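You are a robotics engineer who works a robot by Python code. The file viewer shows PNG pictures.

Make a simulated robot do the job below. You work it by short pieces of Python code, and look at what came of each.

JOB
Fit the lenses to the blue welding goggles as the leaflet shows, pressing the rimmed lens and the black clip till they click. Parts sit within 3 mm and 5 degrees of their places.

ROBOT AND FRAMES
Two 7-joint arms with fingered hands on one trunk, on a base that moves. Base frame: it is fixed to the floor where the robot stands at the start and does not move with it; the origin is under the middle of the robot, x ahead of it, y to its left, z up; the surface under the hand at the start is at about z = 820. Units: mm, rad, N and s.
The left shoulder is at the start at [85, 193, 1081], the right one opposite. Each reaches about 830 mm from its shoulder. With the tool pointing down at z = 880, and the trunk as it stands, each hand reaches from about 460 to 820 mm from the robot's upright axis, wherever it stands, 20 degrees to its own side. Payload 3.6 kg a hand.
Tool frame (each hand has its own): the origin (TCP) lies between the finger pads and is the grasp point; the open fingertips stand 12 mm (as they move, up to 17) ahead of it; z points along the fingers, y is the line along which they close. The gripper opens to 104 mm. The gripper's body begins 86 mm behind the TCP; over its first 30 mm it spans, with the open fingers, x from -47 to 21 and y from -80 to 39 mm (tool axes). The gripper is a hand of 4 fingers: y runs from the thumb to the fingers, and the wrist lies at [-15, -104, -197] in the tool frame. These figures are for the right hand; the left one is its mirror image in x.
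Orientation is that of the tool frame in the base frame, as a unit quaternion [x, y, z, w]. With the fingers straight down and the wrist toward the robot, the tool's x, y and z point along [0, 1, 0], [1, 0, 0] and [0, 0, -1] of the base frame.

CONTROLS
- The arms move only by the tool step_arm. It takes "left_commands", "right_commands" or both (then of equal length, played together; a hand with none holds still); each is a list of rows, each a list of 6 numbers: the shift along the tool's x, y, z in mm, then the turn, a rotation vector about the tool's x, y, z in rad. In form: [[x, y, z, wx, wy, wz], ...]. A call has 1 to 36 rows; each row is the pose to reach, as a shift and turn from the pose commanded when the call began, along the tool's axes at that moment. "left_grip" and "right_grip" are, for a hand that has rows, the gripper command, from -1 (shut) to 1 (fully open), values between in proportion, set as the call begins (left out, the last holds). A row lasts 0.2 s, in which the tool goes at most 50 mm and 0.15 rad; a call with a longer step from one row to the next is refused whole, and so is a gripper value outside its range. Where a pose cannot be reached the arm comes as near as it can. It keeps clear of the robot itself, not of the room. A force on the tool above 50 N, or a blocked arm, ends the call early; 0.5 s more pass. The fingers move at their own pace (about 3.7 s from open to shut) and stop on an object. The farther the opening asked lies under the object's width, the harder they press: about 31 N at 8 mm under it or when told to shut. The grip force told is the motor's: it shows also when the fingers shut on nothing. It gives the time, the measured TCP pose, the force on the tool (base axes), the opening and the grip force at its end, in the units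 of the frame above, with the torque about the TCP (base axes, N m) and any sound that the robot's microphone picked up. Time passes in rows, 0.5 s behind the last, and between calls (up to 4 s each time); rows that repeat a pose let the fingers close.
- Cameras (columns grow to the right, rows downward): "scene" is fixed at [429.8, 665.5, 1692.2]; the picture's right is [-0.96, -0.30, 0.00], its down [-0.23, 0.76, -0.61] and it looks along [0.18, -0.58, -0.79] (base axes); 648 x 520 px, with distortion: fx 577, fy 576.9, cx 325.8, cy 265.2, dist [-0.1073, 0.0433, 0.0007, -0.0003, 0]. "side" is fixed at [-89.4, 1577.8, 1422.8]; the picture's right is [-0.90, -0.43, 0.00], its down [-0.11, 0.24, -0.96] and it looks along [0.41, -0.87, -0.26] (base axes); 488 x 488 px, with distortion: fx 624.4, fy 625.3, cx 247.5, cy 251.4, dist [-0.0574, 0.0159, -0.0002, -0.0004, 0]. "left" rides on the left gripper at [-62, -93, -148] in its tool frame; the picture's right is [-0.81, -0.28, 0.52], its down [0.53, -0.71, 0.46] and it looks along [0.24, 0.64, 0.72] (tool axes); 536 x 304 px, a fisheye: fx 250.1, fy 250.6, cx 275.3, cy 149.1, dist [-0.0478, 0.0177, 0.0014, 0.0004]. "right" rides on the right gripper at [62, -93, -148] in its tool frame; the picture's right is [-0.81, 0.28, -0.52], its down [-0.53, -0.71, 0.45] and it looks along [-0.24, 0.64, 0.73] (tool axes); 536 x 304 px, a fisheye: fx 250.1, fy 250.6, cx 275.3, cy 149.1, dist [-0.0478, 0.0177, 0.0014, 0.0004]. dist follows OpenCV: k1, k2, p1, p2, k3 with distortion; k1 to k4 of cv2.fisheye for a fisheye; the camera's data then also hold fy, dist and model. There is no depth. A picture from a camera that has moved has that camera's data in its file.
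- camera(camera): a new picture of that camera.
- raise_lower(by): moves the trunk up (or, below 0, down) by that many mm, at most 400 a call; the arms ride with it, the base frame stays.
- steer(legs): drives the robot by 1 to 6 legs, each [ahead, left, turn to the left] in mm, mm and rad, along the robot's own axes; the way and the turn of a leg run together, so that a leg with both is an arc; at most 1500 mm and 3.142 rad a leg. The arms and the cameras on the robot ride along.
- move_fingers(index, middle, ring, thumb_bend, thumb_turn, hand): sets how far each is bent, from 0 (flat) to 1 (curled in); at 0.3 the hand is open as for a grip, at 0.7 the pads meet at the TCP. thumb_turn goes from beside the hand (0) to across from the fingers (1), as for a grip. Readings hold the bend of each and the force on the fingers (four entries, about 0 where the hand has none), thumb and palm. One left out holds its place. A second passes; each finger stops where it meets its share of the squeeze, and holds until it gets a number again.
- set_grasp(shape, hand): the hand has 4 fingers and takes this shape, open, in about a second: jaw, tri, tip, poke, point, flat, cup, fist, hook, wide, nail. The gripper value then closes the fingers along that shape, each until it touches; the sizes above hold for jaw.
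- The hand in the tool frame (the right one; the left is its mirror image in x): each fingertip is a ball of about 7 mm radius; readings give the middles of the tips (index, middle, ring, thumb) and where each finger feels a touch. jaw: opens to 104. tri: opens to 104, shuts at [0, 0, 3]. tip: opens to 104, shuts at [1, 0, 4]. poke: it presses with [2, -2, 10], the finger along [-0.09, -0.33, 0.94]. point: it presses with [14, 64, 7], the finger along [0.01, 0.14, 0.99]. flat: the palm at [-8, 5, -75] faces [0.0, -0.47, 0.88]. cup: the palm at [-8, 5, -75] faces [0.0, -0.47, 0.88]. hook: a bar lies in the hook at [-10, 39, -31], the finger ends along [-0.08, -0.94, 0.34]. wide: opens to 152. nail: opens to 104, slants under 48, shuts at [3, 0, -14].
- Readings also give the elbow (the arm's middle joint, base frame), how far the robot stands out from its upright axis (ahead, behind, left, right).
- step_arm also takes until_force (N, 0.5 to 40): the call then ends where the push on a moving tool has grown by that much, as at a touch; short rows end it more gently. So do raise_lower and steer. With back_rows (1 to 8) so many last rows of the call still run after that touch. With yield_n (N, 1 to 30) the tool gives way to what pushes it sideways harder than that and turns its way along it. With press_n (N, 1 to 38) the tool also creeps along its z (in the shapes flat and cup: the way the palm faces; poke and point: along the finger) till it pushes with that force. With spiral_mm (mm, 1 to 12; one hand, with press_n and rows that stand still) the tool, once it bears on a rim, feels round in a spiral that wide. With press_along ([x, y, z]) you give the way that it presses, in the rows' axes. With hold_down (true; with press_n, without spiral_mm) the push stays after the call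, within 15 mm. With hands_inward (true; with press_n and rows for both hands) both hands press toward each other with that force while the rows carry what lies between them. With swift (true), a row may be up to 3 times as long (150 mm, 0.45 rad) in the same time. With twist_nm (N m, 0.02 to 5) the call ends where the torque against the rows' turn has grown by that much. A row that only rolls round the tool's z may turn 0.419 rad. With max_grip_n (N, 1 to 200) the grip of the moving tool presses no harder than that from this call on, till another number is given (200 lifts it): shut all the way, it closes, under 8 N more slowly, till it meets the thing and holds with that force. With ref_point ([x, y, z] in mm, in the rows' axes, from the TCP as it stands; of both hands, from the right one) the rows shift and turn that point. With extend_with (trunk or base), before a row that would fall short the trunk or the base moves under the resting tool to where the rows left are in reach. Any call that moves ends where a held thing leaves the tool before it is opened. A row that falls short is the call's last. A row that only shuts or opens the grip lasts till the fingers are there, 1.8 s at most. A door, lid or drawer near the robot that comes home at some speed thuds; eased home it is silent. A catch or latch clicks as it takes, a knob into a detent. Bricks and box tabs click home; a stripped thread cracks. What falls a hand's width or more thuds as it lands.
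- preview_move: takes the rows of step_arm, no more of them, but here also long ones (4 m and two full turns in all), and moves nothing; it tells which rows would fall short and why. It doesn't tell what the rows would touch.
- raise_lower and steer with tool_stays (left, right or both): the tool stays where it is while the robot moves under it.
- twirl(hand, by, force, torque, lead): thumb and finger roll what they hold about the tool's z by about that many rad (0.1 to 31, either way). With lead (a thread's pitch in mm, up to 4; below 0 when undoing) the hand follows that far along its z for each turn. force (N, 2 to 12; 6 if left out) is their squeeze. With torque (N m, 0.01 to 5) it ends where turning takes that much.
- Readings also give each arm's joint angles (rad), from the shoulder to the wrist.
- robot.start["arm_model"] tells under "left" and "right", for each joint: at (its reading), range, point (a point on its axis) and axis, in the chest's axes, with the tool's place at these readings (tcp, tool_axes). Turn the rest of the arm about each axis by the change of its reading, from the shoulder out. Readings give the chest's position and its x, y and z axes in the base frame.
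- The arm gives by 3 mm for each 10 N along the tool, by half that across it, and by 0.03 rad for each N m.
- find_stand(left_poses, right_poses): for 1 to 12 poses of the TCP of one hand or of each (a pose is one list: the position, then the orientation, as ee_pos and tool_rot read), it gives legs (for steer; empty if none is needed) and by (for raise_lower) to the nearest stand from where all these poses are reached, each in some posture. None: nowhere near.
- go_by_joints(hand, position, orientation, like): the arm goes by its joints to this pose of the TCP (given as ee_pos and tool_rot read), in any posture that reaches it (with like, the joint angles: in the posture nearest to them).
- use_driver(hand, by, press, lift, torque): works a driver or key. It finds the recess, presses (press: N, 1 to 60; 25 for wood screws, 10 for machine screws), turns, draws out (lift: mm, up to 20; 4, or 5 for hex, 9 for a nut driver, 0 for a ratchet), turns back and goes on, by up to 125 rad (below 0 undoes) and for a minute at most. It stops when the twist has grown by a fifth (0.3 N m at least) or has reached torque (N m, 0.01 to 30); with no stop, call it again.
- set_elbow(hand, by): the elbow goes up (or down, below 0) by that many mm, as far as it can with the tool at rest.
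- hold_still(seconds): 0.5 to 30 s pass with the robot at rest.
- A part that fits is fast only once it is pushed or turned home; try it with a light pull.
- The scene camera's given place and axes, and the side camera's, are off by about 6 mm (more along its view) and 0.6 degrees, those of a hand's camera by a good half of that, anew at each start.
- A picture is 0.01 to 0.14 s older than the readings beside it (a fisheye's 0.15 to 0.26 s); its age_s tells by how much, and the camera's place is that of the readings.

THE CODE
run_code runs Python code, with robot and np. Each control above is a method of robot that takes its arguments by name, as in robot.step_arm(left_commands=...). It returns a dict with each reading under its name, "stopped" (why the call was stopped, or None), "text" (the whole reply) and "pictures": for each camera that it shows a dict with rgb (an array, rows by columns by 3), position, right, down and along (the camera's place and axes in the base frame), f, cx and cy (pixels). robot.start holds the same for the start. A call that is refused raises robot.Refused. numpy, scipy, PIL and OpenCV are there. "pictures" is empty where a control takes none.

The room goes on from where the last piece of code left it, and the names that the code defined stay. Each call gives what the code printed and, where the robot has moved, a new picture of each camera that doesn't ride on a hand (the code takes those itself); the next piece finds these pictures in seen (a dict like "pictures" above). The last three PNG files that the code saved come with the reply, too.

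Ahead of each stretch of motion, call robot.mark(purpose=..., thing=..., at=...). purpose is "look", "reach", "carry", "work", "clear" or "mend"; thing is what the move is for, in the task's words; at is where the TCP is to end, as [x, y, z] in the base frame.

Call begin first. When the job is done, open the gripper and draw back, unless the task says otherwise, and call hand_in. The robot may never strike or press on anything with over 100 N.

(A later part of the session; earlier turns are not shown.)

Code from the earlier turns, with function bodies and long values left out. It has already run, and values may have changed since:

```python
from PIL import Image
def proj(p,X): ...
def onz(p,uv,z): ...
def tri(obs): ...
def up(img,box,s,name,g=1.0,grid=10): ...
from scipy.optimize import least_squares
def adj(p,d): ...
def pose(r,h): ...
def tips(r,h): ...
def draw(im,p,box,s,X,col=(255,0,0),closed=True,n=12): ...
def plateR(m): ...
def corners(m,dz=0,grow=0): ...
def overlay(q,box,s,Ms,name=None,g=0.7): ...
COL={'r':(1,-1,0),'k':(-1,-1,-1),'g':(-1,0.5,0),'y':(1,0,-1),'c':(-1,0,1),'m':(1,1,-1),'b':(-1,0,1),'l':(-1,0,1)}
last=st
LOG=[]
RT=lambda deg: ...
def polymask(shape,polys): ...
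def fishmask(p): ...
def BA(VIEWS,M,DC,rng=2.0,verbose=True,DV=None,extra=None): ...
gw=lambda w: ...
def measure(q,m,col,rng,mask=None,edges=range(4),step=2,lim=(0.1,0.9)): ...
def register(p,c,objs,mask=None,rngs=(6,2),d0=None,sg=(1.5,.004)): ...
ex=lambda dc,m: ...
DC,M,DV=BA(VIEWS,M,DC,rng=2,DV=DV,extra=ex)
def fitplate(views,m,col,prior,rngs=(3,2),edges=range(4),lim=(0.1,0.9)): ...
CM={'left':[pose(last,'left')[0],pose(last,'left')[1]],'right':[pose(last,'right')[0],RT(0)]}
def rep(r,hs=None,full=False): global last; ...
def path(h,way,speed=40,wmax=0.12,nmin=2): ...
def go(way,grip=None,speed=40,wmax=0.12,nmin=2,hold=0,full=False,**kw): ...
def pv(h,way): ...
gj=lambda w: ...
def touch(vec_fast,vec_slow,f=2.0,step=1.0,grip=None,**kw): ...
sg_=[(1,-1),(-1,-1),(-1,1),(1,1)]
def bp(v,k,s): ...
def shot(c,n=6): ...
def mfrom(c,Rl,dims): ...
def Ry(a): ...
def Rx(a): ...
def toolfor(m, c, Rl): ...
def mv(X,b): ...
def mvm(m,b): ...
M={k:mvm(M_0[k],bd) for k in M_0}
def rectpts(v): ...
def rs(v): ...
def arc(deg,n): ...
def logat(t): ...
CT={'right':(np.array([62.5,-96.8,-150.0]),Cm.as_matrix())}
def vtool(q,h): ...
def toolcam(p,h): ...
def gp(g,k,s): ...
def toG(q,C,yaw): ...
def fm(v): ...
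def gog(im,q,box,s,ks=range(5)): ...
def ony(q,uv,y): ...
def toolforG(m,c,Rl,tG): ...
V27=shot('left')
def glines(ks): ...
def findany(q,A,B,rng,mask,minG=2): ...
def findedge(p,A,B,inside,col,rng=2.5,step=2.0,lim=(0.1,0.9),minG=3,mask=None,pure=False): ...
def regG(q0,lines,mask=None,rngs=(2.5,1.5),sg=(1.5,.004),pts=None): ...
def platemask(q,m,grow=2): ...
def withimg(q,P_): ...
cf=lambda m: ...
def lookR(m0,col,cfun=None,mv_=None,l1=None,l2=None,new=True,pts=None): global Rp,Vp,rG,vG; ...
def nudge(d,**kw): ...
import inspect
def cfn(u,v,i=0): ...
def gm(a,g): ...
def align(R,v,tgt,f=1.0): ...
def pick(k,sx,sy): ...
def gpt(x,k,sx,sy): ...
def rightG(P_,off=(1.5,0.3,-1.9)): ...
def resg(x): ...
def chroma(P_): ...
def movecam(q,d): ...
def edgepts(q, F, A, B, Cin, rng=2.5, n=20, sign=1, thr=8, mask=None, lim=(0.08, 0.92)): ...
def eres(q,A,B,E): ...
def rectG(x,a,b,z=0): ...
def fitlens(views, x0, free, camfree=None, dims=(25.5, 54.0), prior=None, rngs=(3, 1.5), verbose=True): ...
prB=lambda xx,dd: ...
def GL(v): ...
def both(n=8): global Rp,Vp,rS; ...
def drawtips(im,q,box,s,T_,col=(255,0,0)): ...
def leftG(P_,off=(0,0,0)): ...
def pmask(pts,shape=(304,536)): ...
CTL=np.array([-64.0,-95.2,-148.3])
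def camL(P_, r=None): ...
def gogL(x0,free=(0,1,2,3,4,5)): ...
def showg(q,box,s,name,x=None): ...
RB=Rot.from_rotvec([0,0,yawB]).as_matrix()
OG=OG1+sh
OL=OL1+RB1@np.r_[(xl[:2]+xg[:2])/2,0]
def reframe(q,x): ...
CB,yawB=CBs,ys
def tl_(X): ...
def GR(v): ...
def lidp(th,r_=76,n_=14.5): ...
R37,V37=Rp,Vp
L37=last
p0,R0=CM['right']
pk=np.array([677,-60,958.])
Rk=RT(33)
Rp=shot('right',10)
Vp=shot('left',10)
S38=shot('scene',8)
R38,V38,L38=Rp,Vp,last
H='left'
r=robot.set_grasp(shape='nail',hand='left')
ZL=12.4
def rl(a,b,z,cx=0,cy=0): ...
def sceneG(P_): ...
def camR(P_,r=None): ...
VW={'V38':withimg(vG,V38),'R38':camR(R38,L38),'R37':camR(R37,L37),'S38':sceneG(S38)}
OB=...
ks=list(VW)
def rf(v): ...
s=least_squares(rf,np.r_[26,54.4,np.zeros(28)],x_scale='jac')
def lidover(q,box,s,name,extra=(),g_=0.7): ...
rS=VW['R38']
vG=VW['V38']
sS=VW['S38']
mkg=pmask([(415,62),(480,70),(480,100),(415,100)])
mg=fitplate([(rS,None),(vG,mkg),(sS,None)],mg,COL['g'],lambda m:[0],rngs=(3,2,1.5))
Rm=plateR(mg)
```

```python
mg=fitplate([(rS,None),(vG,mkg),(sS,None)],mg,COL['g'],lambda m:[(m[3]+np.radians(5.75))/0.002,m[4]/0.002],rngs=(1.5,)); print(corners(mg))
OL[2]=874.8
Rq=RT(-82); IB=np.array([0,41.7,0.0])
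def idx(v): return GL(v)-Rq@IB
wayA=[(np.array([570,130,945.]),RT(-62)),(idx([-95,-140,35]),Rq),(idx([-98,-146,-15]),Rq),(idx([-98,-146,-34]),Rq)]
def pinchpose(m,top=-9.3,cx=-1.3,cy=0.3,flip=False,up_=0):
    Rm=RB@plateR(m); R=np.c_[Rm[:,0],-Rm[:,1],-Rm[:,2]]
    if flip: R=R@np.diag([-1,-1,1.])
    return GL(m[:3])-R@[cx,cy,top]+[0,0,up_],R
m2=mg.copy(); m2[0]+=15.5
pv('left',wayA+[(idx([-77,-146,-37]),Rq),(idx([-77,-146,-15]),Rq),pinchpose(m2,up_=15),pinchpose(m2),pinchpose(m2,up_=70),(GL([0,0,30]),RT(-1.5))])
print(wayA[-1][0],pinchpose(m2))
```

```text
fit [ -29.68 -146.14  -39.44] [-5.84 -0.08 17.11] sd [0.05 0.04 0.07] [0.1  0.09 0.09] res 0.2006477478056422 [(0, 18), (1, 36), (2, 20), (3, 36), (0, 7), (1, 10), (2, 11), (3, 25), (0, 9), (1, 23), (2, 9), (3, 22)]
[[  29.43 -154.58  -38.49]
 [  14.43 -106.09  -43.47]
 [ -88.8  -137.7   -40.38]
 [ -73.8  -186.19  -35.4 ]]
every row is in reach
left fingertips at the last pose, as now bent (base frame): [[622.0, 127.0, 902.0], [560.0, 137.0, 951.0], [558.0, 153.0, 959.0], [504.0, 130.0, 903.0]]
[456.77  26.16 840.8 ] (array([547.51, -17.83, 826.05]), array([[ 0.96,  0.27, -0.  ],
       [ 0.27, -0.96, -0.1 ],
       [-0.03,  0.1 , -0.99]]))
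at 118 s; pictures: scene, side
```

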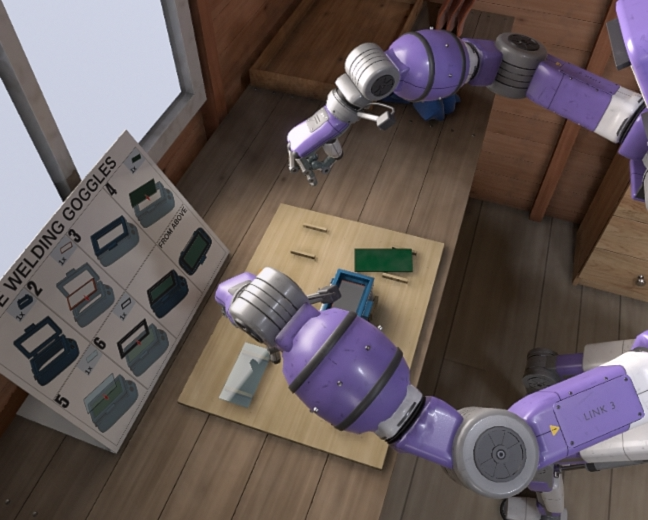

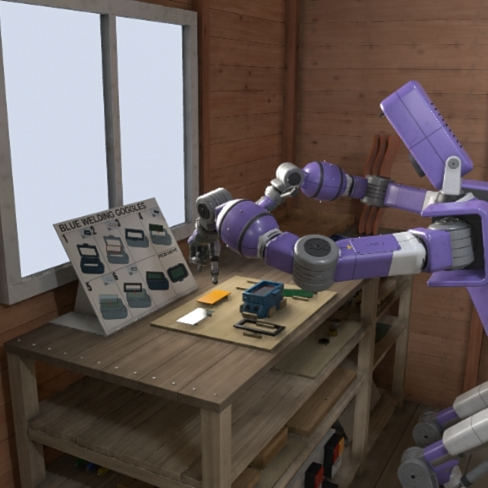

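```python
robot.mark(purpose="reach",thing="green lens",at=wayA[-1][0].round(1).tolist())
go(wayA[:2]+[(idx([-98,-146,-22]),Rq)],grip=gj(68),speed=32,hold=2)
both(); S39=shot('scene',6); sS=withimg(sS,S39)
q=camL(Vp); TG=(tips(last,'left')-OL)@RB; print(TG)
box=(150,70,350,290)
Image.fromarray(drawtips(overlay(q,box,5,[mg]),q,box,5,TG[[0,3]],(255,255,0))).save('a.png')
box=(0,100,170,304)
Image.fromarray(drawtips(lidover(rS,box,5,None,[(corners(mg),(255,0,0))]),rS,box,5,TG[[0,3]],(255,255,0))).save('b.png')
```

```text
left t 121.4 stop None pos [456.5  27.6 851.9] yaw -81.97 z [0.001, 0.01, -1.0] F [0.8, -0.3, 0.1] w 69.0 g 0.1 ff [0.1, 0.0, 0.0, 0.0, 0.0, 0.0]
  tips [[-0.2, 40.7, 0.9], [8.7, -3.3, -47.4], [25.0, -7.2, -56.2], [0.7, -42.0, 0.6]] bend [0.45, 0.93, 0.95, 0.42, 1.0] j [1.717, 0.714, -1.127, 1.977, 1.489, -1.211, -0.284]
   {'left_mean force': [-0.03, -0.32, -0.15], 'right_mean force': [-0.2, 0.59, 0.02]}
[[ -98.65 -143.61  -24.2 ]
 [ -97.24  -99.23   24.55]
 [ -81.82  -92.77   33.44]
 [-111.51  -61.91  -23.09]]
at 121 s; pictures: scene, side, a.png, b.png
```

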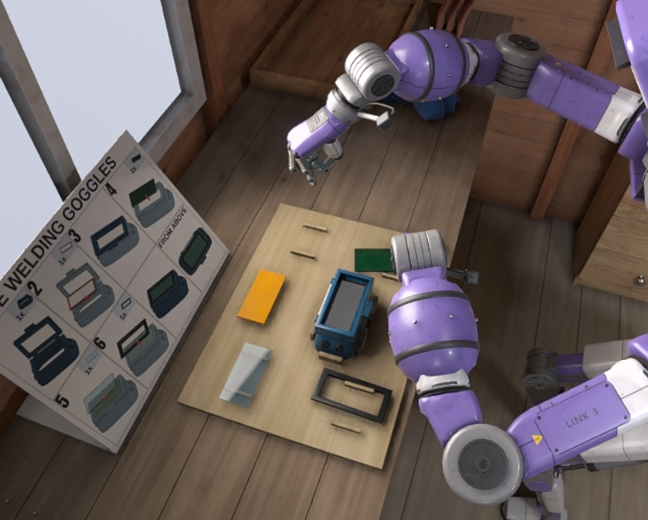

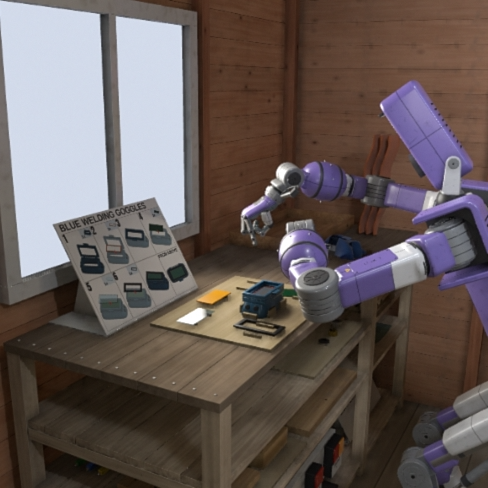

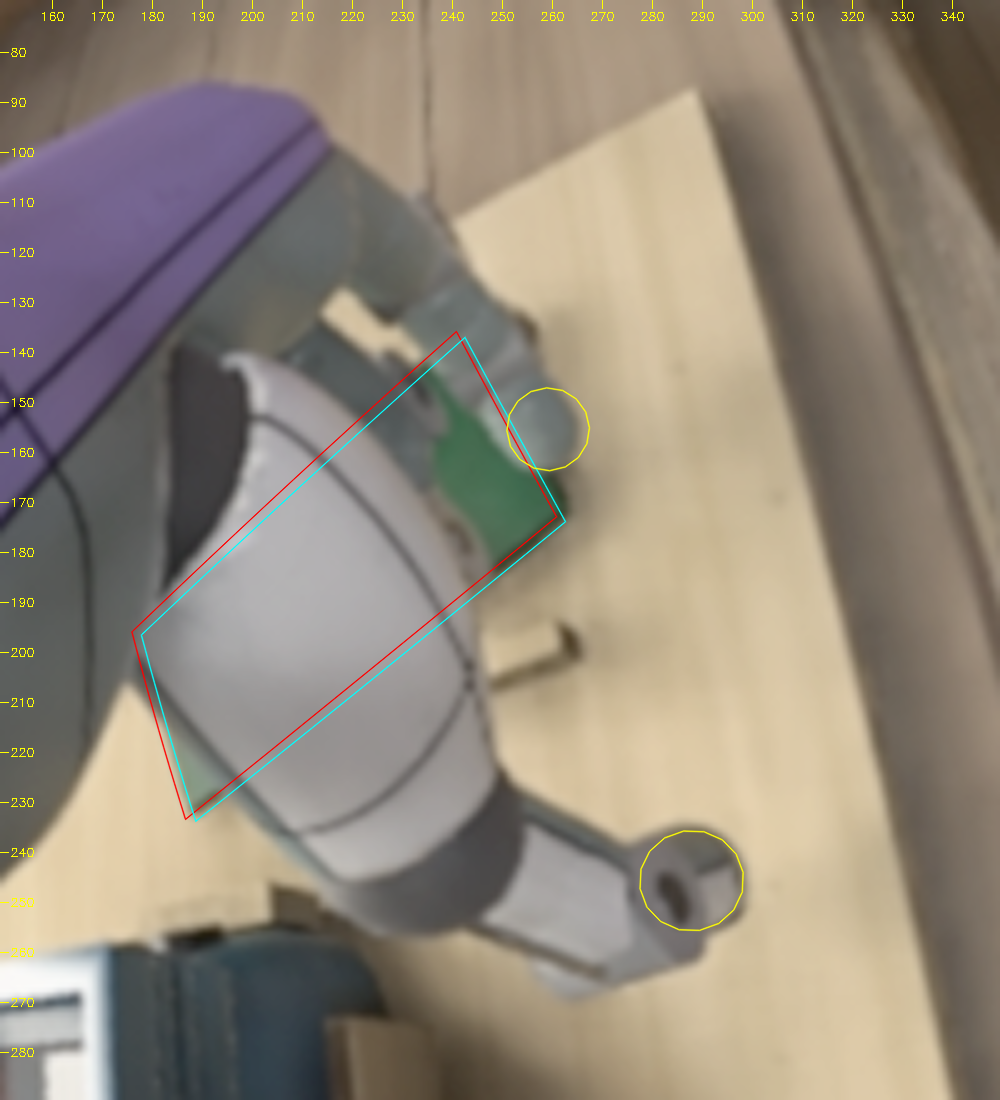

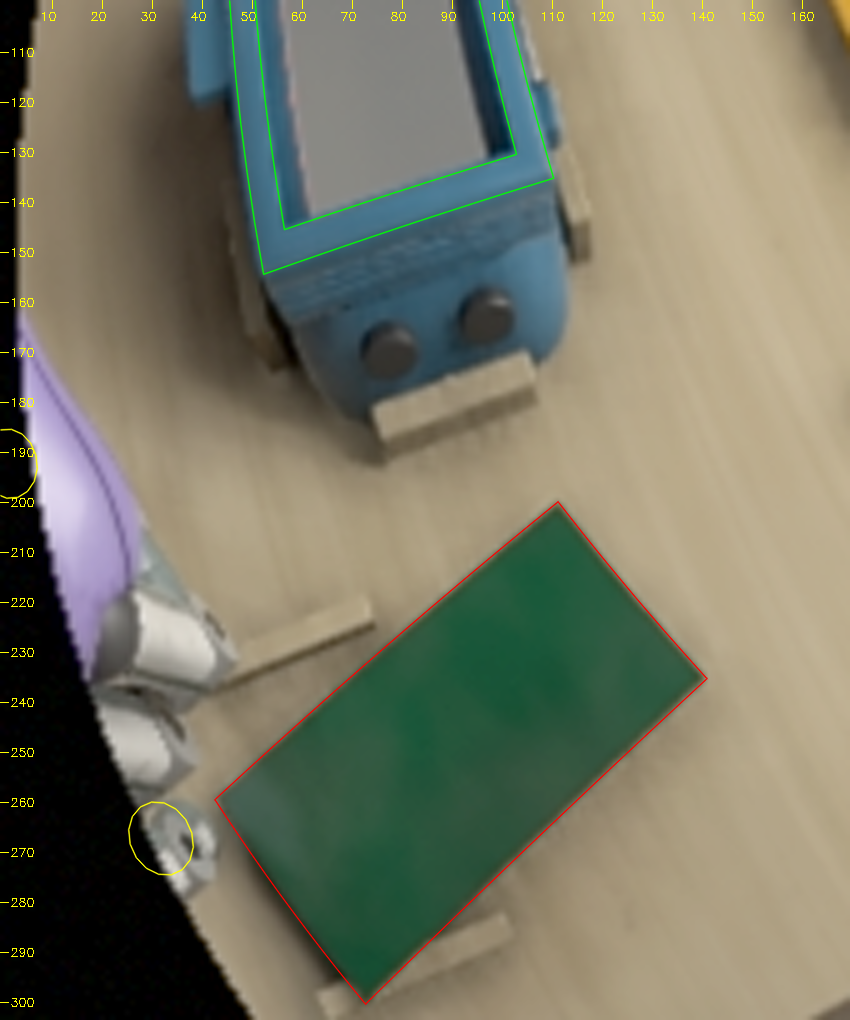

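```python
p0=CM['left'][0]
robot.mark(purpose="work",thing="green lens",at=(p0+RB@[20,-6,-12.8]).round(1).tolist())
go([(p0+RB@[-1,-5,-8],Rq),(p0+RB@[1,-6,-12.5],Rq),(p0+RB@[10,-6,-12.8],Rq),(p0+RB@[19.5,-6,-12.8],Rq)],speed=4,hold=1,until_force=3.5)
both(); S39=shot('scene',6); sS=withimg(sS,S39)
q=camL(Vp); TG=(tips(last,'left')-OL)@RB; print(TG)
box=(0,100,170,304)
Image.fromarray(drawtips(lidover(rS,box,5,None,[(corners(mg),(255,0,0)),(corners(m2),(255,0,255))]),rS,box,5,TG[[0,3]],(255,255,0))).save('b.png')
box=(150,70,350,290)
Image.fromarray(drawtips(overlay(q,box,5,[m2]),q,box,5,TG[[0,3]],(255,255,0))).save('a.png')
```

```text
left t 123.9 stop stopped in row 10 (left hand): the force on the tool changed by as much as was asked; the commanded pose now lies on the row's line, as far along as the tool got pos [469.4  21.1 838.6] yaw -82.09 z [-0.0, 0.002, -1.0] F [0.3, -0.6, 2.2] w 69.0 g 0.1 ff [1.4, 0.0, 0.0, 0.0, 1.2, 0.1]
  tips [[1.2, 41.7, 0.7], [8.7, -3.3, -47.4], [25.0, -7.2, -56.2], [-1.4, -41.9, 0.0]] bend [0.44, 0.93, 0.95, 0.42, 1.0] j [1.698, 0.677, -1.136, 1.911, 1.471, -1.196, -0.326]
   {'left_touch': [[-2.0, 45.2, 8.8], None, None, [2.8, -45.2, 9.4]], 'stopped in row 10 (left hand)': "the force on the tool changed by as much as was asked; the commanded pose now lies on the row's line, as far along as the tool got"}
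[[ -84.12 -150.54  -36.98]
 [ -84.1  -105.01   11.21]
 [ -68.66  -98.5    20.02]
 [-100.41  -68.5   -36.12]]
at 124 s; pictures: scene, side, b.png, a.png
```

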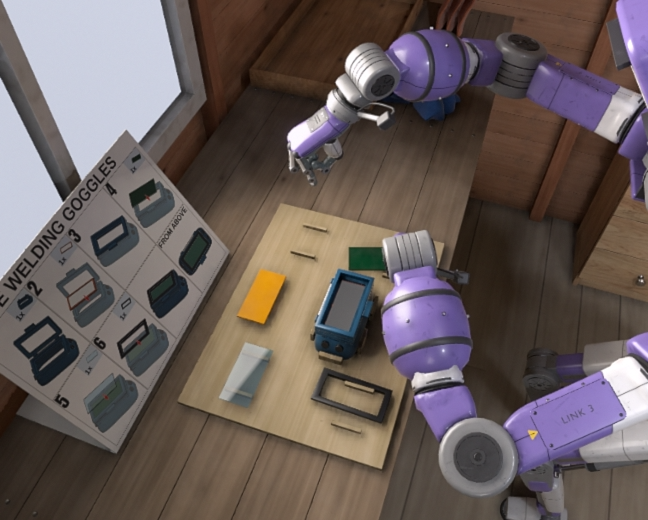

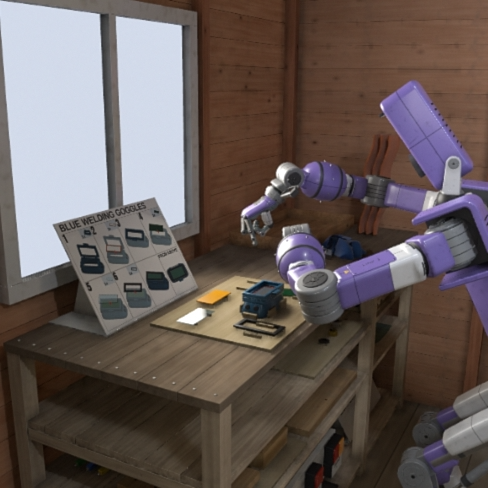

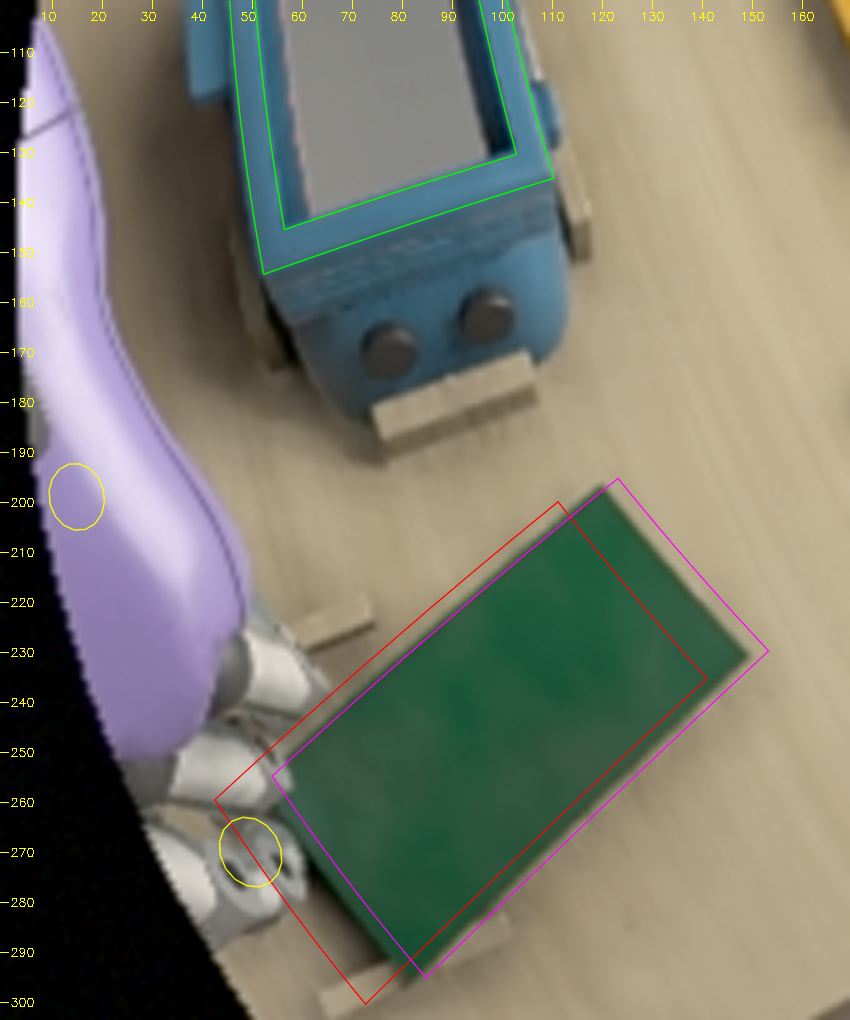

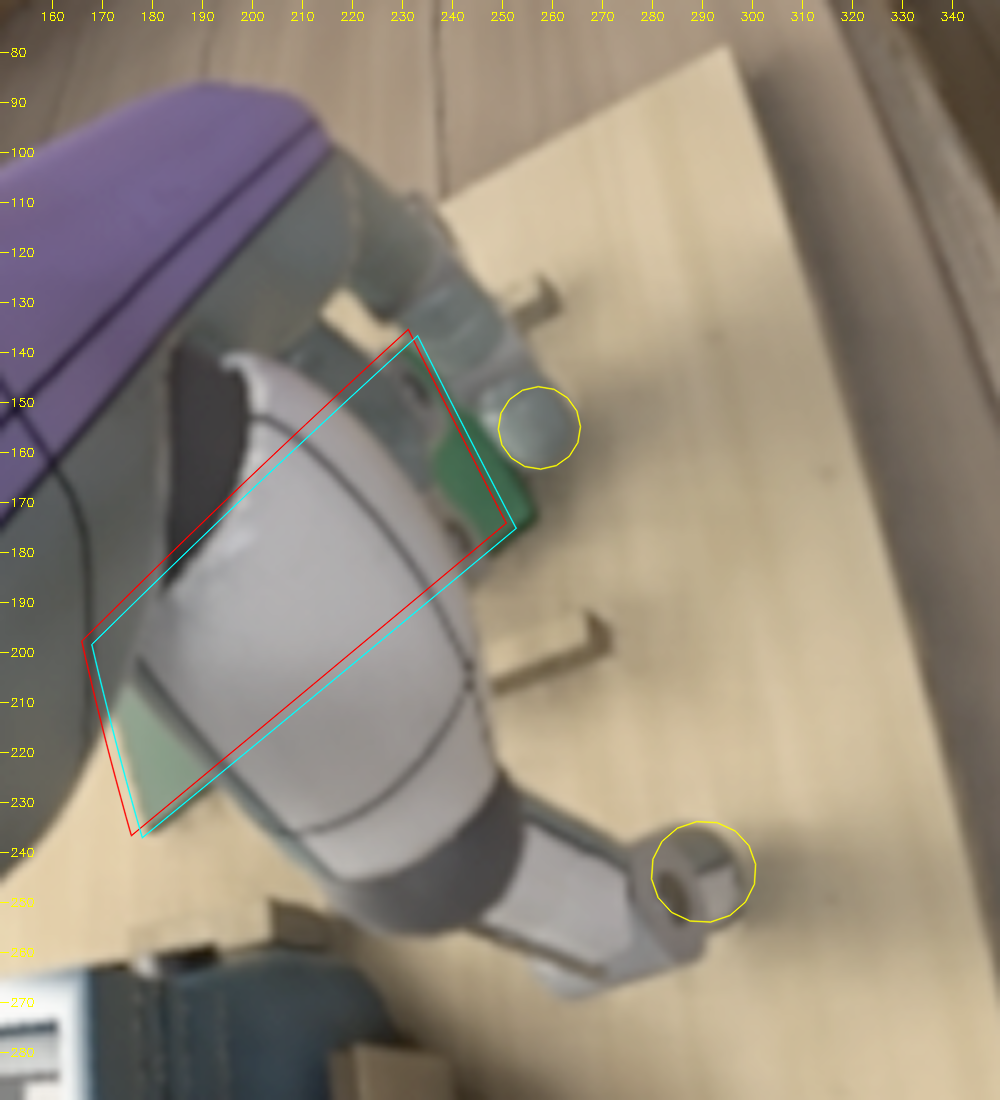

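```python
p0=CM['left'][0]
go([(p0+RB@[1,0,1.2],Rq),(p0+RB@[4.5,0,1.6],Rq),(p0+RB@[4,0,7],Rq),(p0+RB@[10,-4,20],Rq)],speed=5,hold=1)
both(); S39=shot('scene',6); sS=withimg(sS,S39)
mkr_=pmask([(0,140),(72,215),(76,250),(72,290),(0,304)]); mks_=pmask([(376,220),(470,220),(470,330),(376,330)])
mg=fitplate([(rS,mkr_),(sS,mks_)],m2,COL['g'],lambda m:[(m[3]+np.radians(5.75))/0.004,m[4]/0.004,(m[2]+39.4)/0.3],rngs=(4,2,1.5)); print(corners(mg))
Rm=plateR(mg); print([Rm.T@(np.array(X_)-mg[:3]) for X_ in [(-36.3,-111.5,-38.5),(-36.3,-117,-38.5),(-19.5,-83.3,-34),(-32.2,-62.1,12.4),(-35.5,-180.3,-39)]])
overlay(rS,(20,150,190,304),6,[mg],'b.png')
```

```text
left t 125.9 stop None pos [480.4  16.8 857.5] yaw -82.09 z [-0.0, 0.004, -1.0] F [0.5, -0.3, 0.1] w 66.9 g 0.0 ff [0.0, 0.0, 0.1, 0.0, 0.0, 0.1]
  tips [[-0.1, 40.9, 0.7], [8.7, -3.3, -47.4], [25.0, -7.2, -56.2], [0.2, -42.5, -0.1]] bend [0.45, 0.93, 0.95, 0.4, 1.0] j [1.744, 0.648, -1.117, 1.874, 1.503, -1.236, -0.326]
fit [ -16.9  -145.37  -39.32] [-6.09 -0.21 16.28] sd [0.07 0.05 0.15] [0.2 0.2 0.1] res 0.18866708971419688 [(0, 18), (1, 25), (2, 4), (3, 37), (0, 9), (1, 12), (3, 11)]
[[  42.08 -154.64  -38.11]
 [  27.79 -105.97  -43.36]
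 [ -75.88 -136.1   -40.53]
 [ -61.59 -184.77  -35.28]]
[array([-9.19, 37.68,  4.48]), array([-10.73,  32.43,   3.9 ]), array([14.68, 59.42, 11.89]), array([ 7.19, 78.44, 60.32]), array([-27.61, -28.16,  -3.32])]
at 126 s; pictures: scene, side, b.png
```

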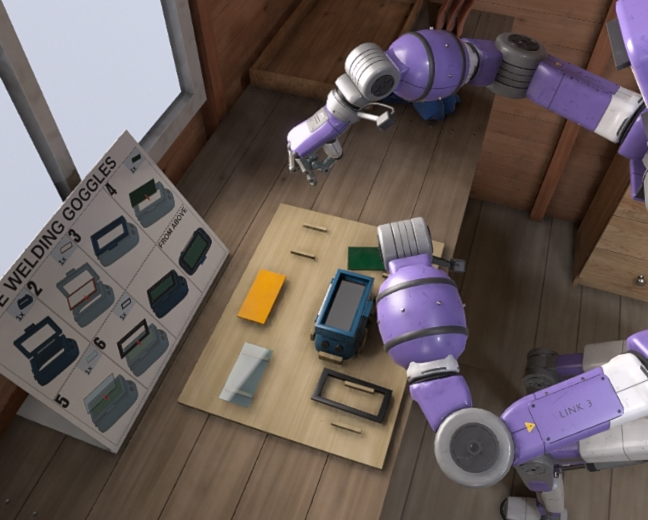

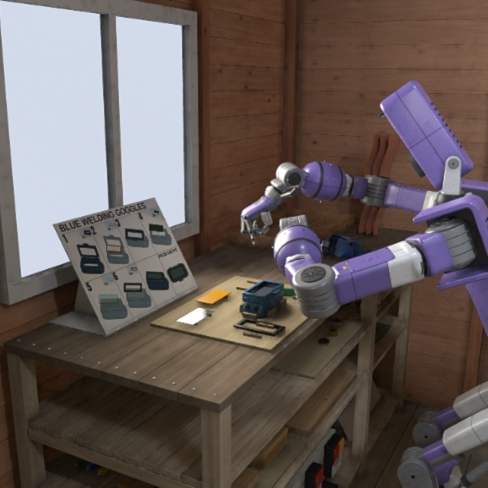

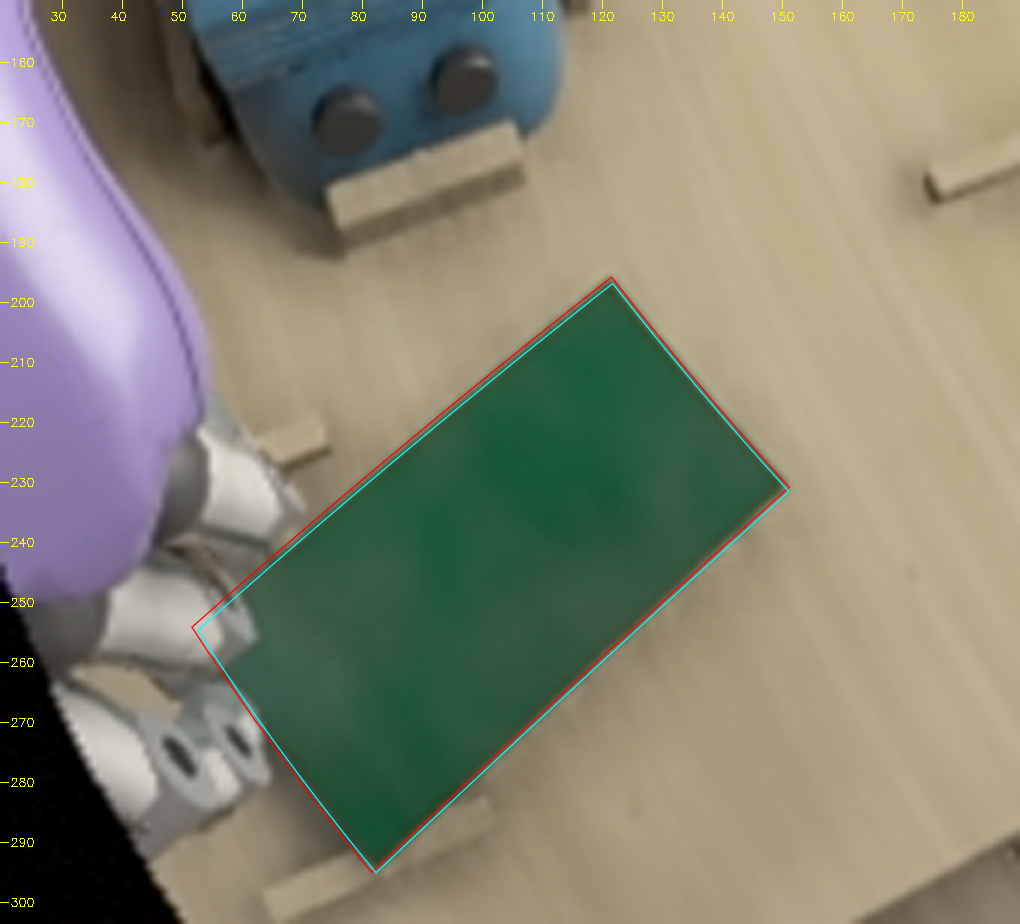

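```python
OL[2]=875.2; OLg=OL.copy(); OL=OLg-RB@[1.5,2.3,0]
pp_,Rpp=pinchpose(mg,cx=-1.5)
robot.mark(purpose="reach",thing="green lens",at=pp_.round(1).tolist())
go([(pp_+[-22,-2,26],RT(-78)),(pp_-Rpp[:,2]*11,Rpp)],grip=gj(50),speed=13,hold=2)
both()
def showL(m,box=(190,110,340,270),s=7,name='a.png',q=None):
    q=camL(Vp) if q is None else q; pa,Ra=pose(last,'left'); TG=(tips(last,'left')-OL)@RB+(q['position']-camL(Vp)['position'])
    Image.fromarray(drawtips(overlay(q,box,s,[m]),q,box,s,TG[[0,3]],(255,255,0))).save(name); return TG
TG=showL(mg)
box=(20,130,190,304)
Image.fromarray(drawtips(overlay(rS,box,6,[mg]),rS,box,6,TG[[0,3]],(255,255,0))).save('b.png')
```

```text
left t 128.4 stop None pos [544.5 -18.3 836.5] yaw -75.46 z [0.003, -0.09, -0.996] F [0.3, -0.9, 0.0] w 50.1 g 0.0 ff [0.0, 0.0, 0.0, 0.0, 0.1, 0.1]
  tips [[-1.5, 31.4, -12.4], [8.7, -3.3, -47.4], [25.0, -7.2, -56.2], [-1.2, -33.1, -12.5]] bend [0.58, 0.93, 0.95, 0.38, 1.0] j [1.707, 0.504, -1.101, 1.606, 1.454, -1.122, -0.38]
   {'left_mean force': [0.04, -0.18, 0.2], 'right_mean force': [-0.11, 0.19, -0.06]}
at 128 s; pictures: scene, side, a.png, b.png
```

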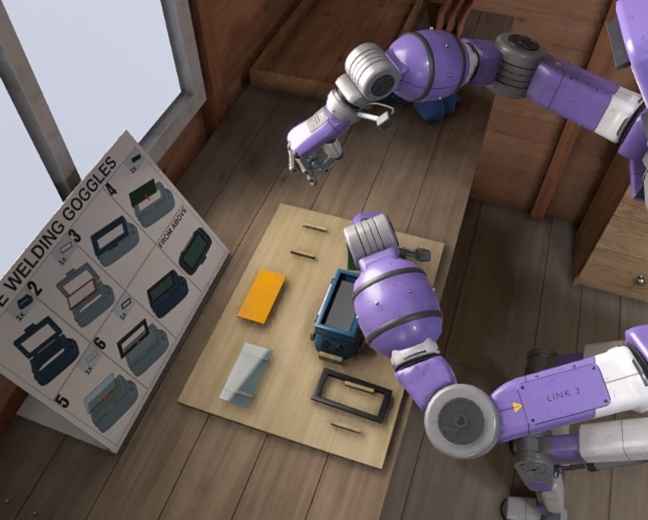

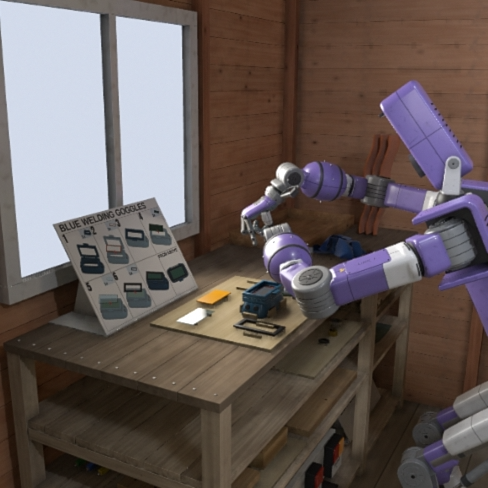

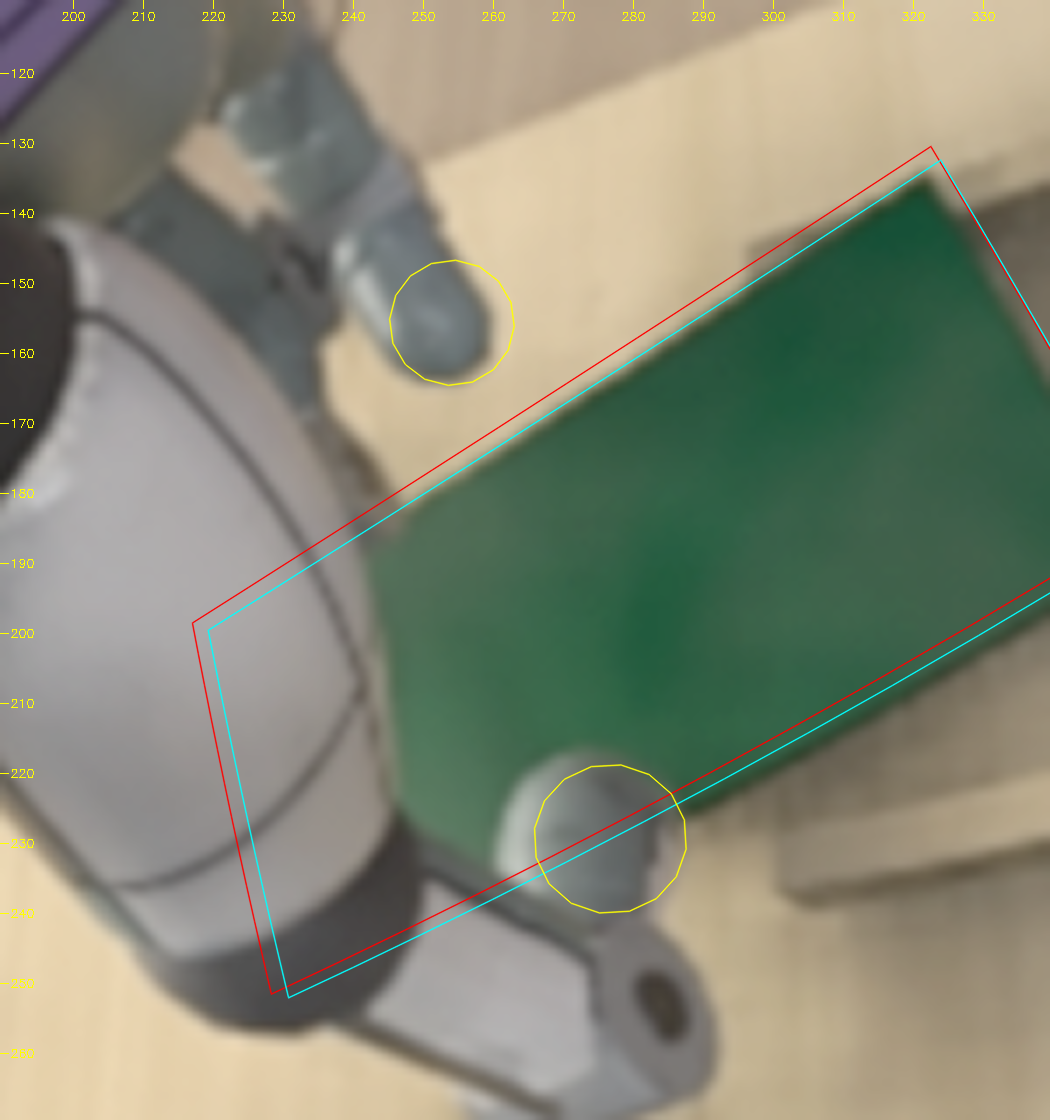

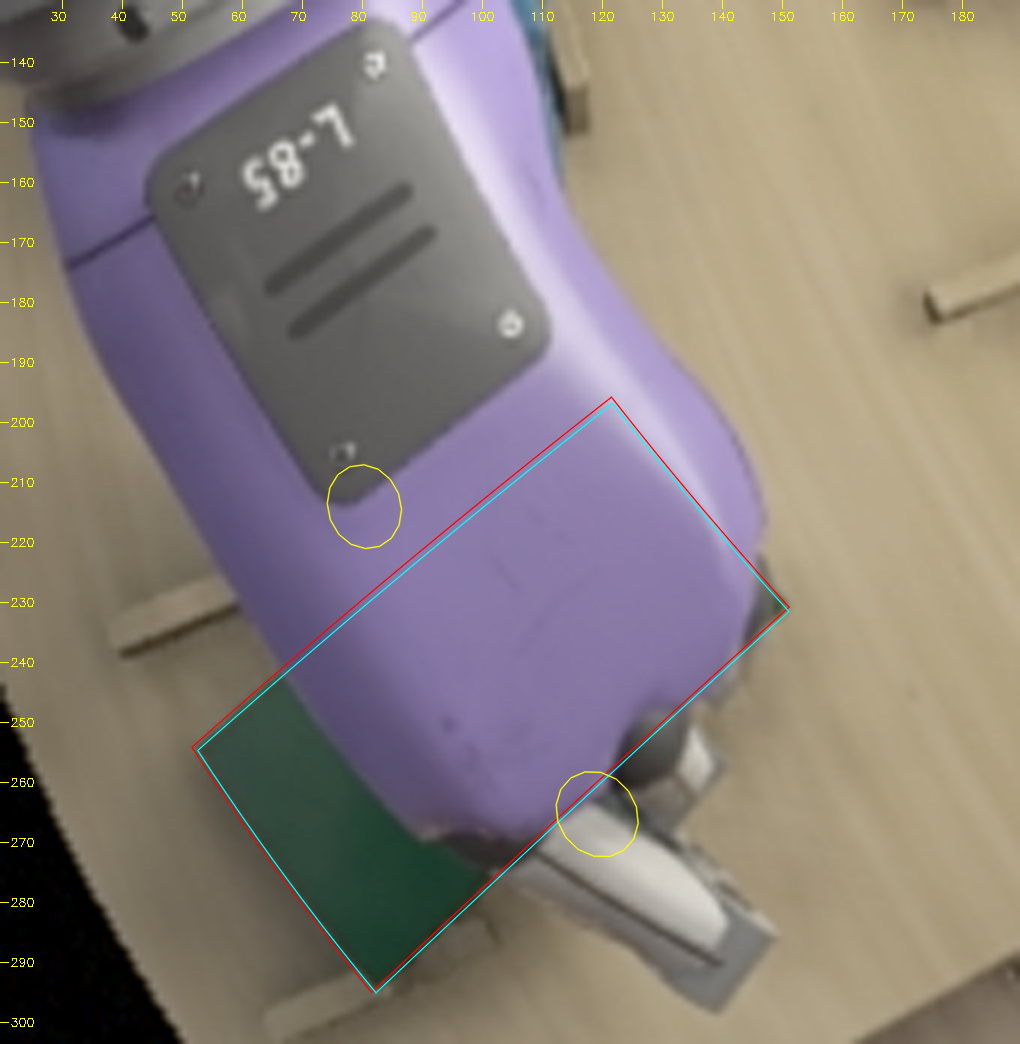

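```python
V40,L40=Vp,last
def LG(t): return [e for e in LOG if abs(e['clock']-t)<0.01][-1]
pa,Ra=pose(last,'left'); q=camL(Vp)
RCL=Ra.T@RB@np.c_[q['right'],q['down'],q['along']]
def toolq(P_,c=None):
    q=dict(P_); q['position']=CTL.copy() if c is None else c; q['right'],q['down'],q['along']=RCL.T; return q
ob=[(77.0,0,(249,119.5)),(77.0,1,(234.5,130)),(77.0,2,(218.8,136.5)),(77.0,3,(299.5,291.5)),(121.4,0,(258,155.5)),(121.4,3,(288,245)),(123.9,0,(257.7,155.5)),(123.9,3,(288,245)),(128.4,0,(252,156.3)),(128.4,3,(273.5,227.5))]
f=lambda d:np.r_[np.concatenate([proj(toolq(Vp,CTL+d),np.array(LG(t)['left_fingertips'][i]))[0]-u for t,i,u in ob])/1.0,d/1.5]
s=least_squares(f,np.zeros(3)); print(s.x,s.fun.round(1)); CTL=CTL+s.x
def camL(P_,r=None):
    pa,Ra=pose(r or last,'left'); q=dict(P_); q['position']=(pa+Ra@CTL-OL)@RB; q['right'],q['down'],q['along']=(RB.T@Ra@RCL).T; return q
mkNL=pmask([(0,100),(90,125),(190,82),(235,100),(255,135),(264,158),(255,169),(244,168),(250,185),(252,222),(258,222),(264,213),(283,213),(289,226),(297,262),(285,304),(0,304)])
def intool(m,q):
    Rt=np.c_[q['right'],q['down'],q['along']]@RCL.T; t=q['position']-Rt@CTL
    Rm=Rt.T@plateR(m); c=Rt.T@(m[:3]-t)
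    print('plate top centre in tool',c.round(2),'u',Rm[:,0].round(3).tolist(),'v',Rm[:,1].round(3).tolist(),'TCP',t.round(2)); return c,Rm
q=camL(Vp)
def pri(m0,sz=0.3,sr=0.004): return lambda m:[(m[3]-m0[3])/sr,(m[4]-m0[4])/sr,(m[2]-m0[2])/sz]
ml=fitplate([(q,mkNL)],mg,COL['g'],pri(mg,0.02),rngs=(6,3,1.5)); intool(ml,q)
ml2=fitplate([(q,mkNL)],ml,COL['g'],pri(mg,5),rngs=(2,1.5)); intool(ml2,q)
showL(ml,(225,110,375,270))
```

```text
[-0.73 -0.69  0.06] [ 0.1  0.   0.3 -0.   0.1  0.5 -1.8  0.8  0.4 -0.4 -1.3  0.2 -1.  -0.5  0.8 -1.3  1.1 -0.9  1.9  1.4 -0.5 -0.5  0. ]
fit [ -16.94 -141.76  -39.32] [-5.62 -0.1  16.54] sd [0.04 0.05 0.02] [0.11 0.19 0.14] res 0.0893867544614978 [(1, 26), (2, 24), (3, 33)]
plate top centre in tool [-1.51 -3.5   0.35] u [1.0, -0.009, 0.006] v [-0.009, -1.0, 0.006] TCP [ -14.52 -144.67  -38.7 ]
fit [ -16.73 -142.37  -40.23] [-6.09 -0.2  16.44] sd [0.09 0.23 0.35] [0.23 0.19 0.14] res 0.08823554693214104 [(1, 26), (2, 24), (3, 33)]
plate top centre in tool [-1.47 -2.94  1.31] u [1.0, -0.007, 0.007] v [-0.007, -1.0, 0.015] TCP [ -14.52 -144.67  -38.7 ]
at 128 s; pictures: a.png
```

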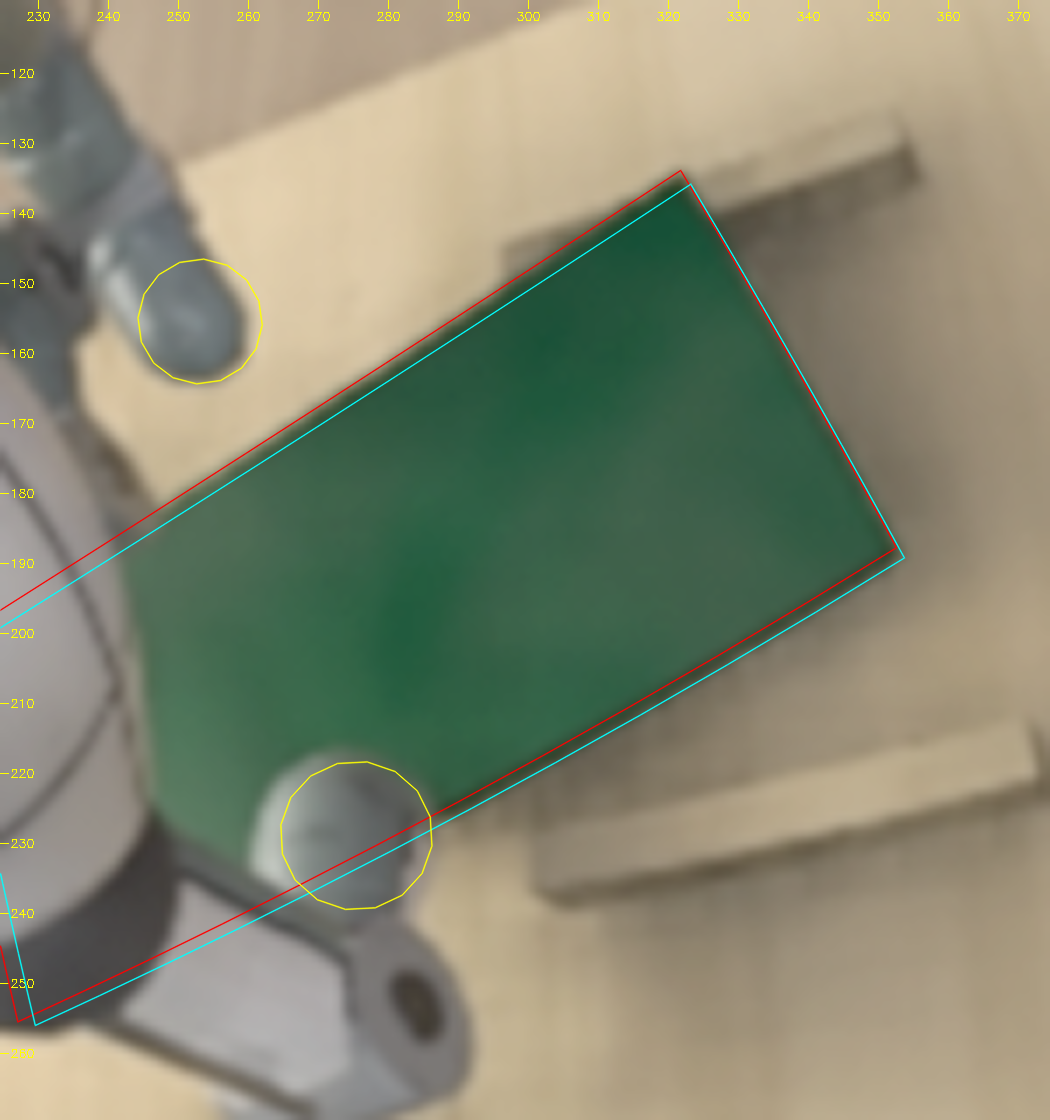

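```python
def tnudge(d,**kw):
    p0,R0=CM[H]; return go([(p0+R0@np.array(d,float),R0)],**kw)
tnudge([-0.5,-2.4,2.0],grip=gj(53.2),speed=3,hold=2)
both(); q=camL(Vp)
ml=fitplate([(q,mkNL)],ml,COL['g'],pri(mg,0.3),rngs=(3,1.5)); intool(ml,q)
showL(ml,(225,110,375,270))
```

```text
left t 129.6 stop None pos [542.5 -16.2 834.5] yaw -75.46 z [0.003, -0.09, -0.996] F [0.3, 0.2, -0.2] w 53.7 g 0.1 ff [0.0, 0.1, 0.0, 0.1, 0.1, 0.0]
  tips [[0.6, 33.9, -9.9], [8.7, -3.3, -47.4], [25.0, -7.2, -56.2], [0.1, -35.7, -10.8]] bend [0.55, 0.93, 0.95, 0.38, 1.0] j [1.7, 0.511, -1.101, 1.611, 1.454, -1.119, -0.386]
   {'left_mean force': [0.02, -0.12, -0.12], 'right_mean force': [0.24, -0.1, 0.62]}
fit [ -18.12 -142.64  -39.32] [-6.11 -0.11 16.48] sd [0.07 0.17 0.23] [0.17 0.18 0.13] res 0.08194432365335776 [(1, 26), (2, 24), (3, 33)]
plate top centre in tool [-1.52 -0.28 -1.38] u [1.0, -0.008, 0.008] v [-0.008, -1.0, 0.015] TCP [ -16.57 -142.62  -40.7 ]
at 130 s; pictures: scene, side, a.png
```

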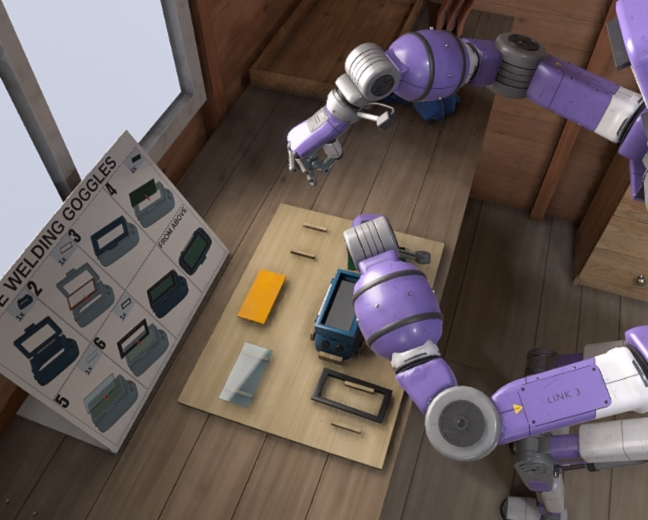

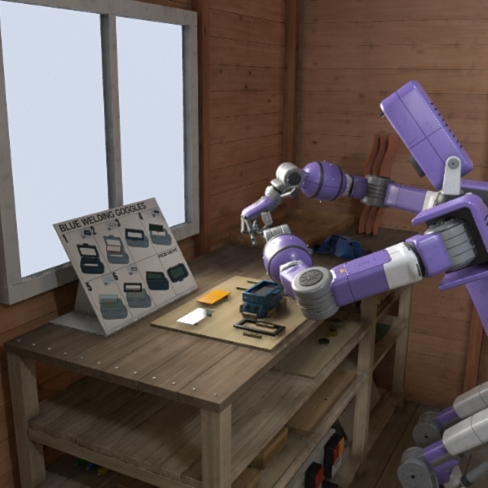

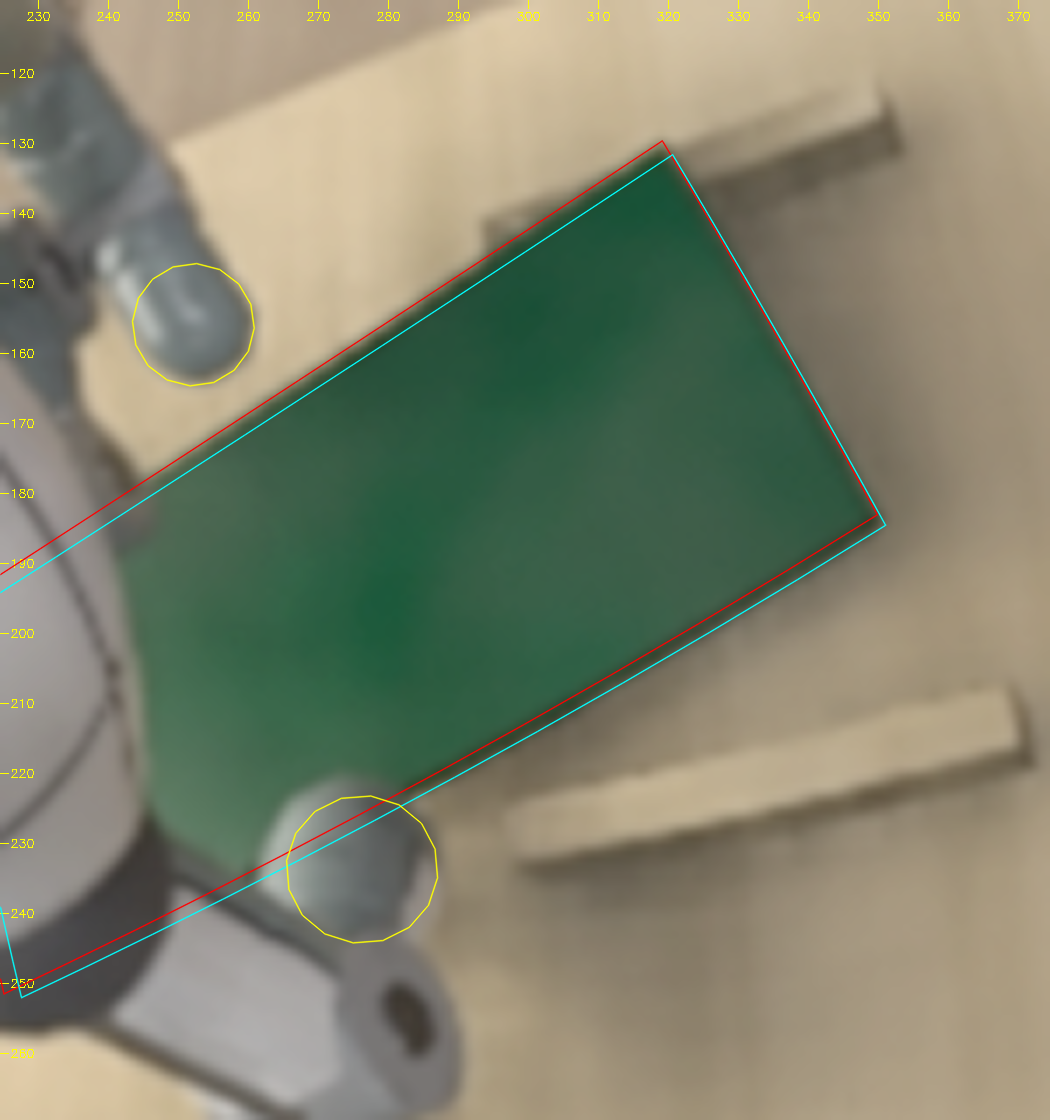

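```python
R0=CM['left'][1]
r=touch(R0@[-0.3,0.2,3],R0@[0,0,5],f=2.5,step=0.8)
both(); q=camL(Vp)
ml=fitplate([(q,mkNL)],ml,COL['g'],pri(mg,0.3),rngs=(3,1.5)); intool(ml,q)
showL(ml,(225,110,375,270)); print(CM['left'][0])
```

```text
left t 131.6 stop stopped in row 7 (left hand): the force on the tool changed by as much as was asked; the commanded pose now lies on the row's line, as far along as the tool got pos [543.4 -17.4 829.8] yaw -75.46 z [0.003, -0.09, -0.996] F [-0.1, -0.9, 1.1] w 53.7 g 0.1 ff [0.0, 0.1, 0.0, 0.1, 1.6, 0.1]
  tips [[0.6, 33.9, -9.9], [8.7, -3.3, -47.4], [25.0, -7.2, -56.2], [0.1, -35.7, -10.8]] bend [0.55, 0.93, 0.95, 0.38, 1.0] j [1.691, 0.508, -1.103, 1.607, 1.447, -1.114, -0.389]
   {'left_touch': [None, None, None, [3.9, -31.3, -2.1]], 'stopped in row 7 (left hand)': "the force on the tool changed by as much as was asked; the commanded pose now lies on the row's line, as far along as the tool got"}
fit [ -16.8  -143.03  -39.15] [-6.26 -0.1  16.4 ] sd [0.07 0.17 0.23] [0.17 0.19 0.15] res 0.08491006182361317 [(1, 25), (2, 24), (3, 26)]
plate top centre in tool [-1.03 -0.5  -6.3 ] u [1.0, -0.007, 0.009] v [-0.007, -1.0, 0.017] TCP [ -15.64 -143.8   -45.4 ]
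[543.4 -17.4 829.8]
at 132 s; pictures: scene, side, a.png
```

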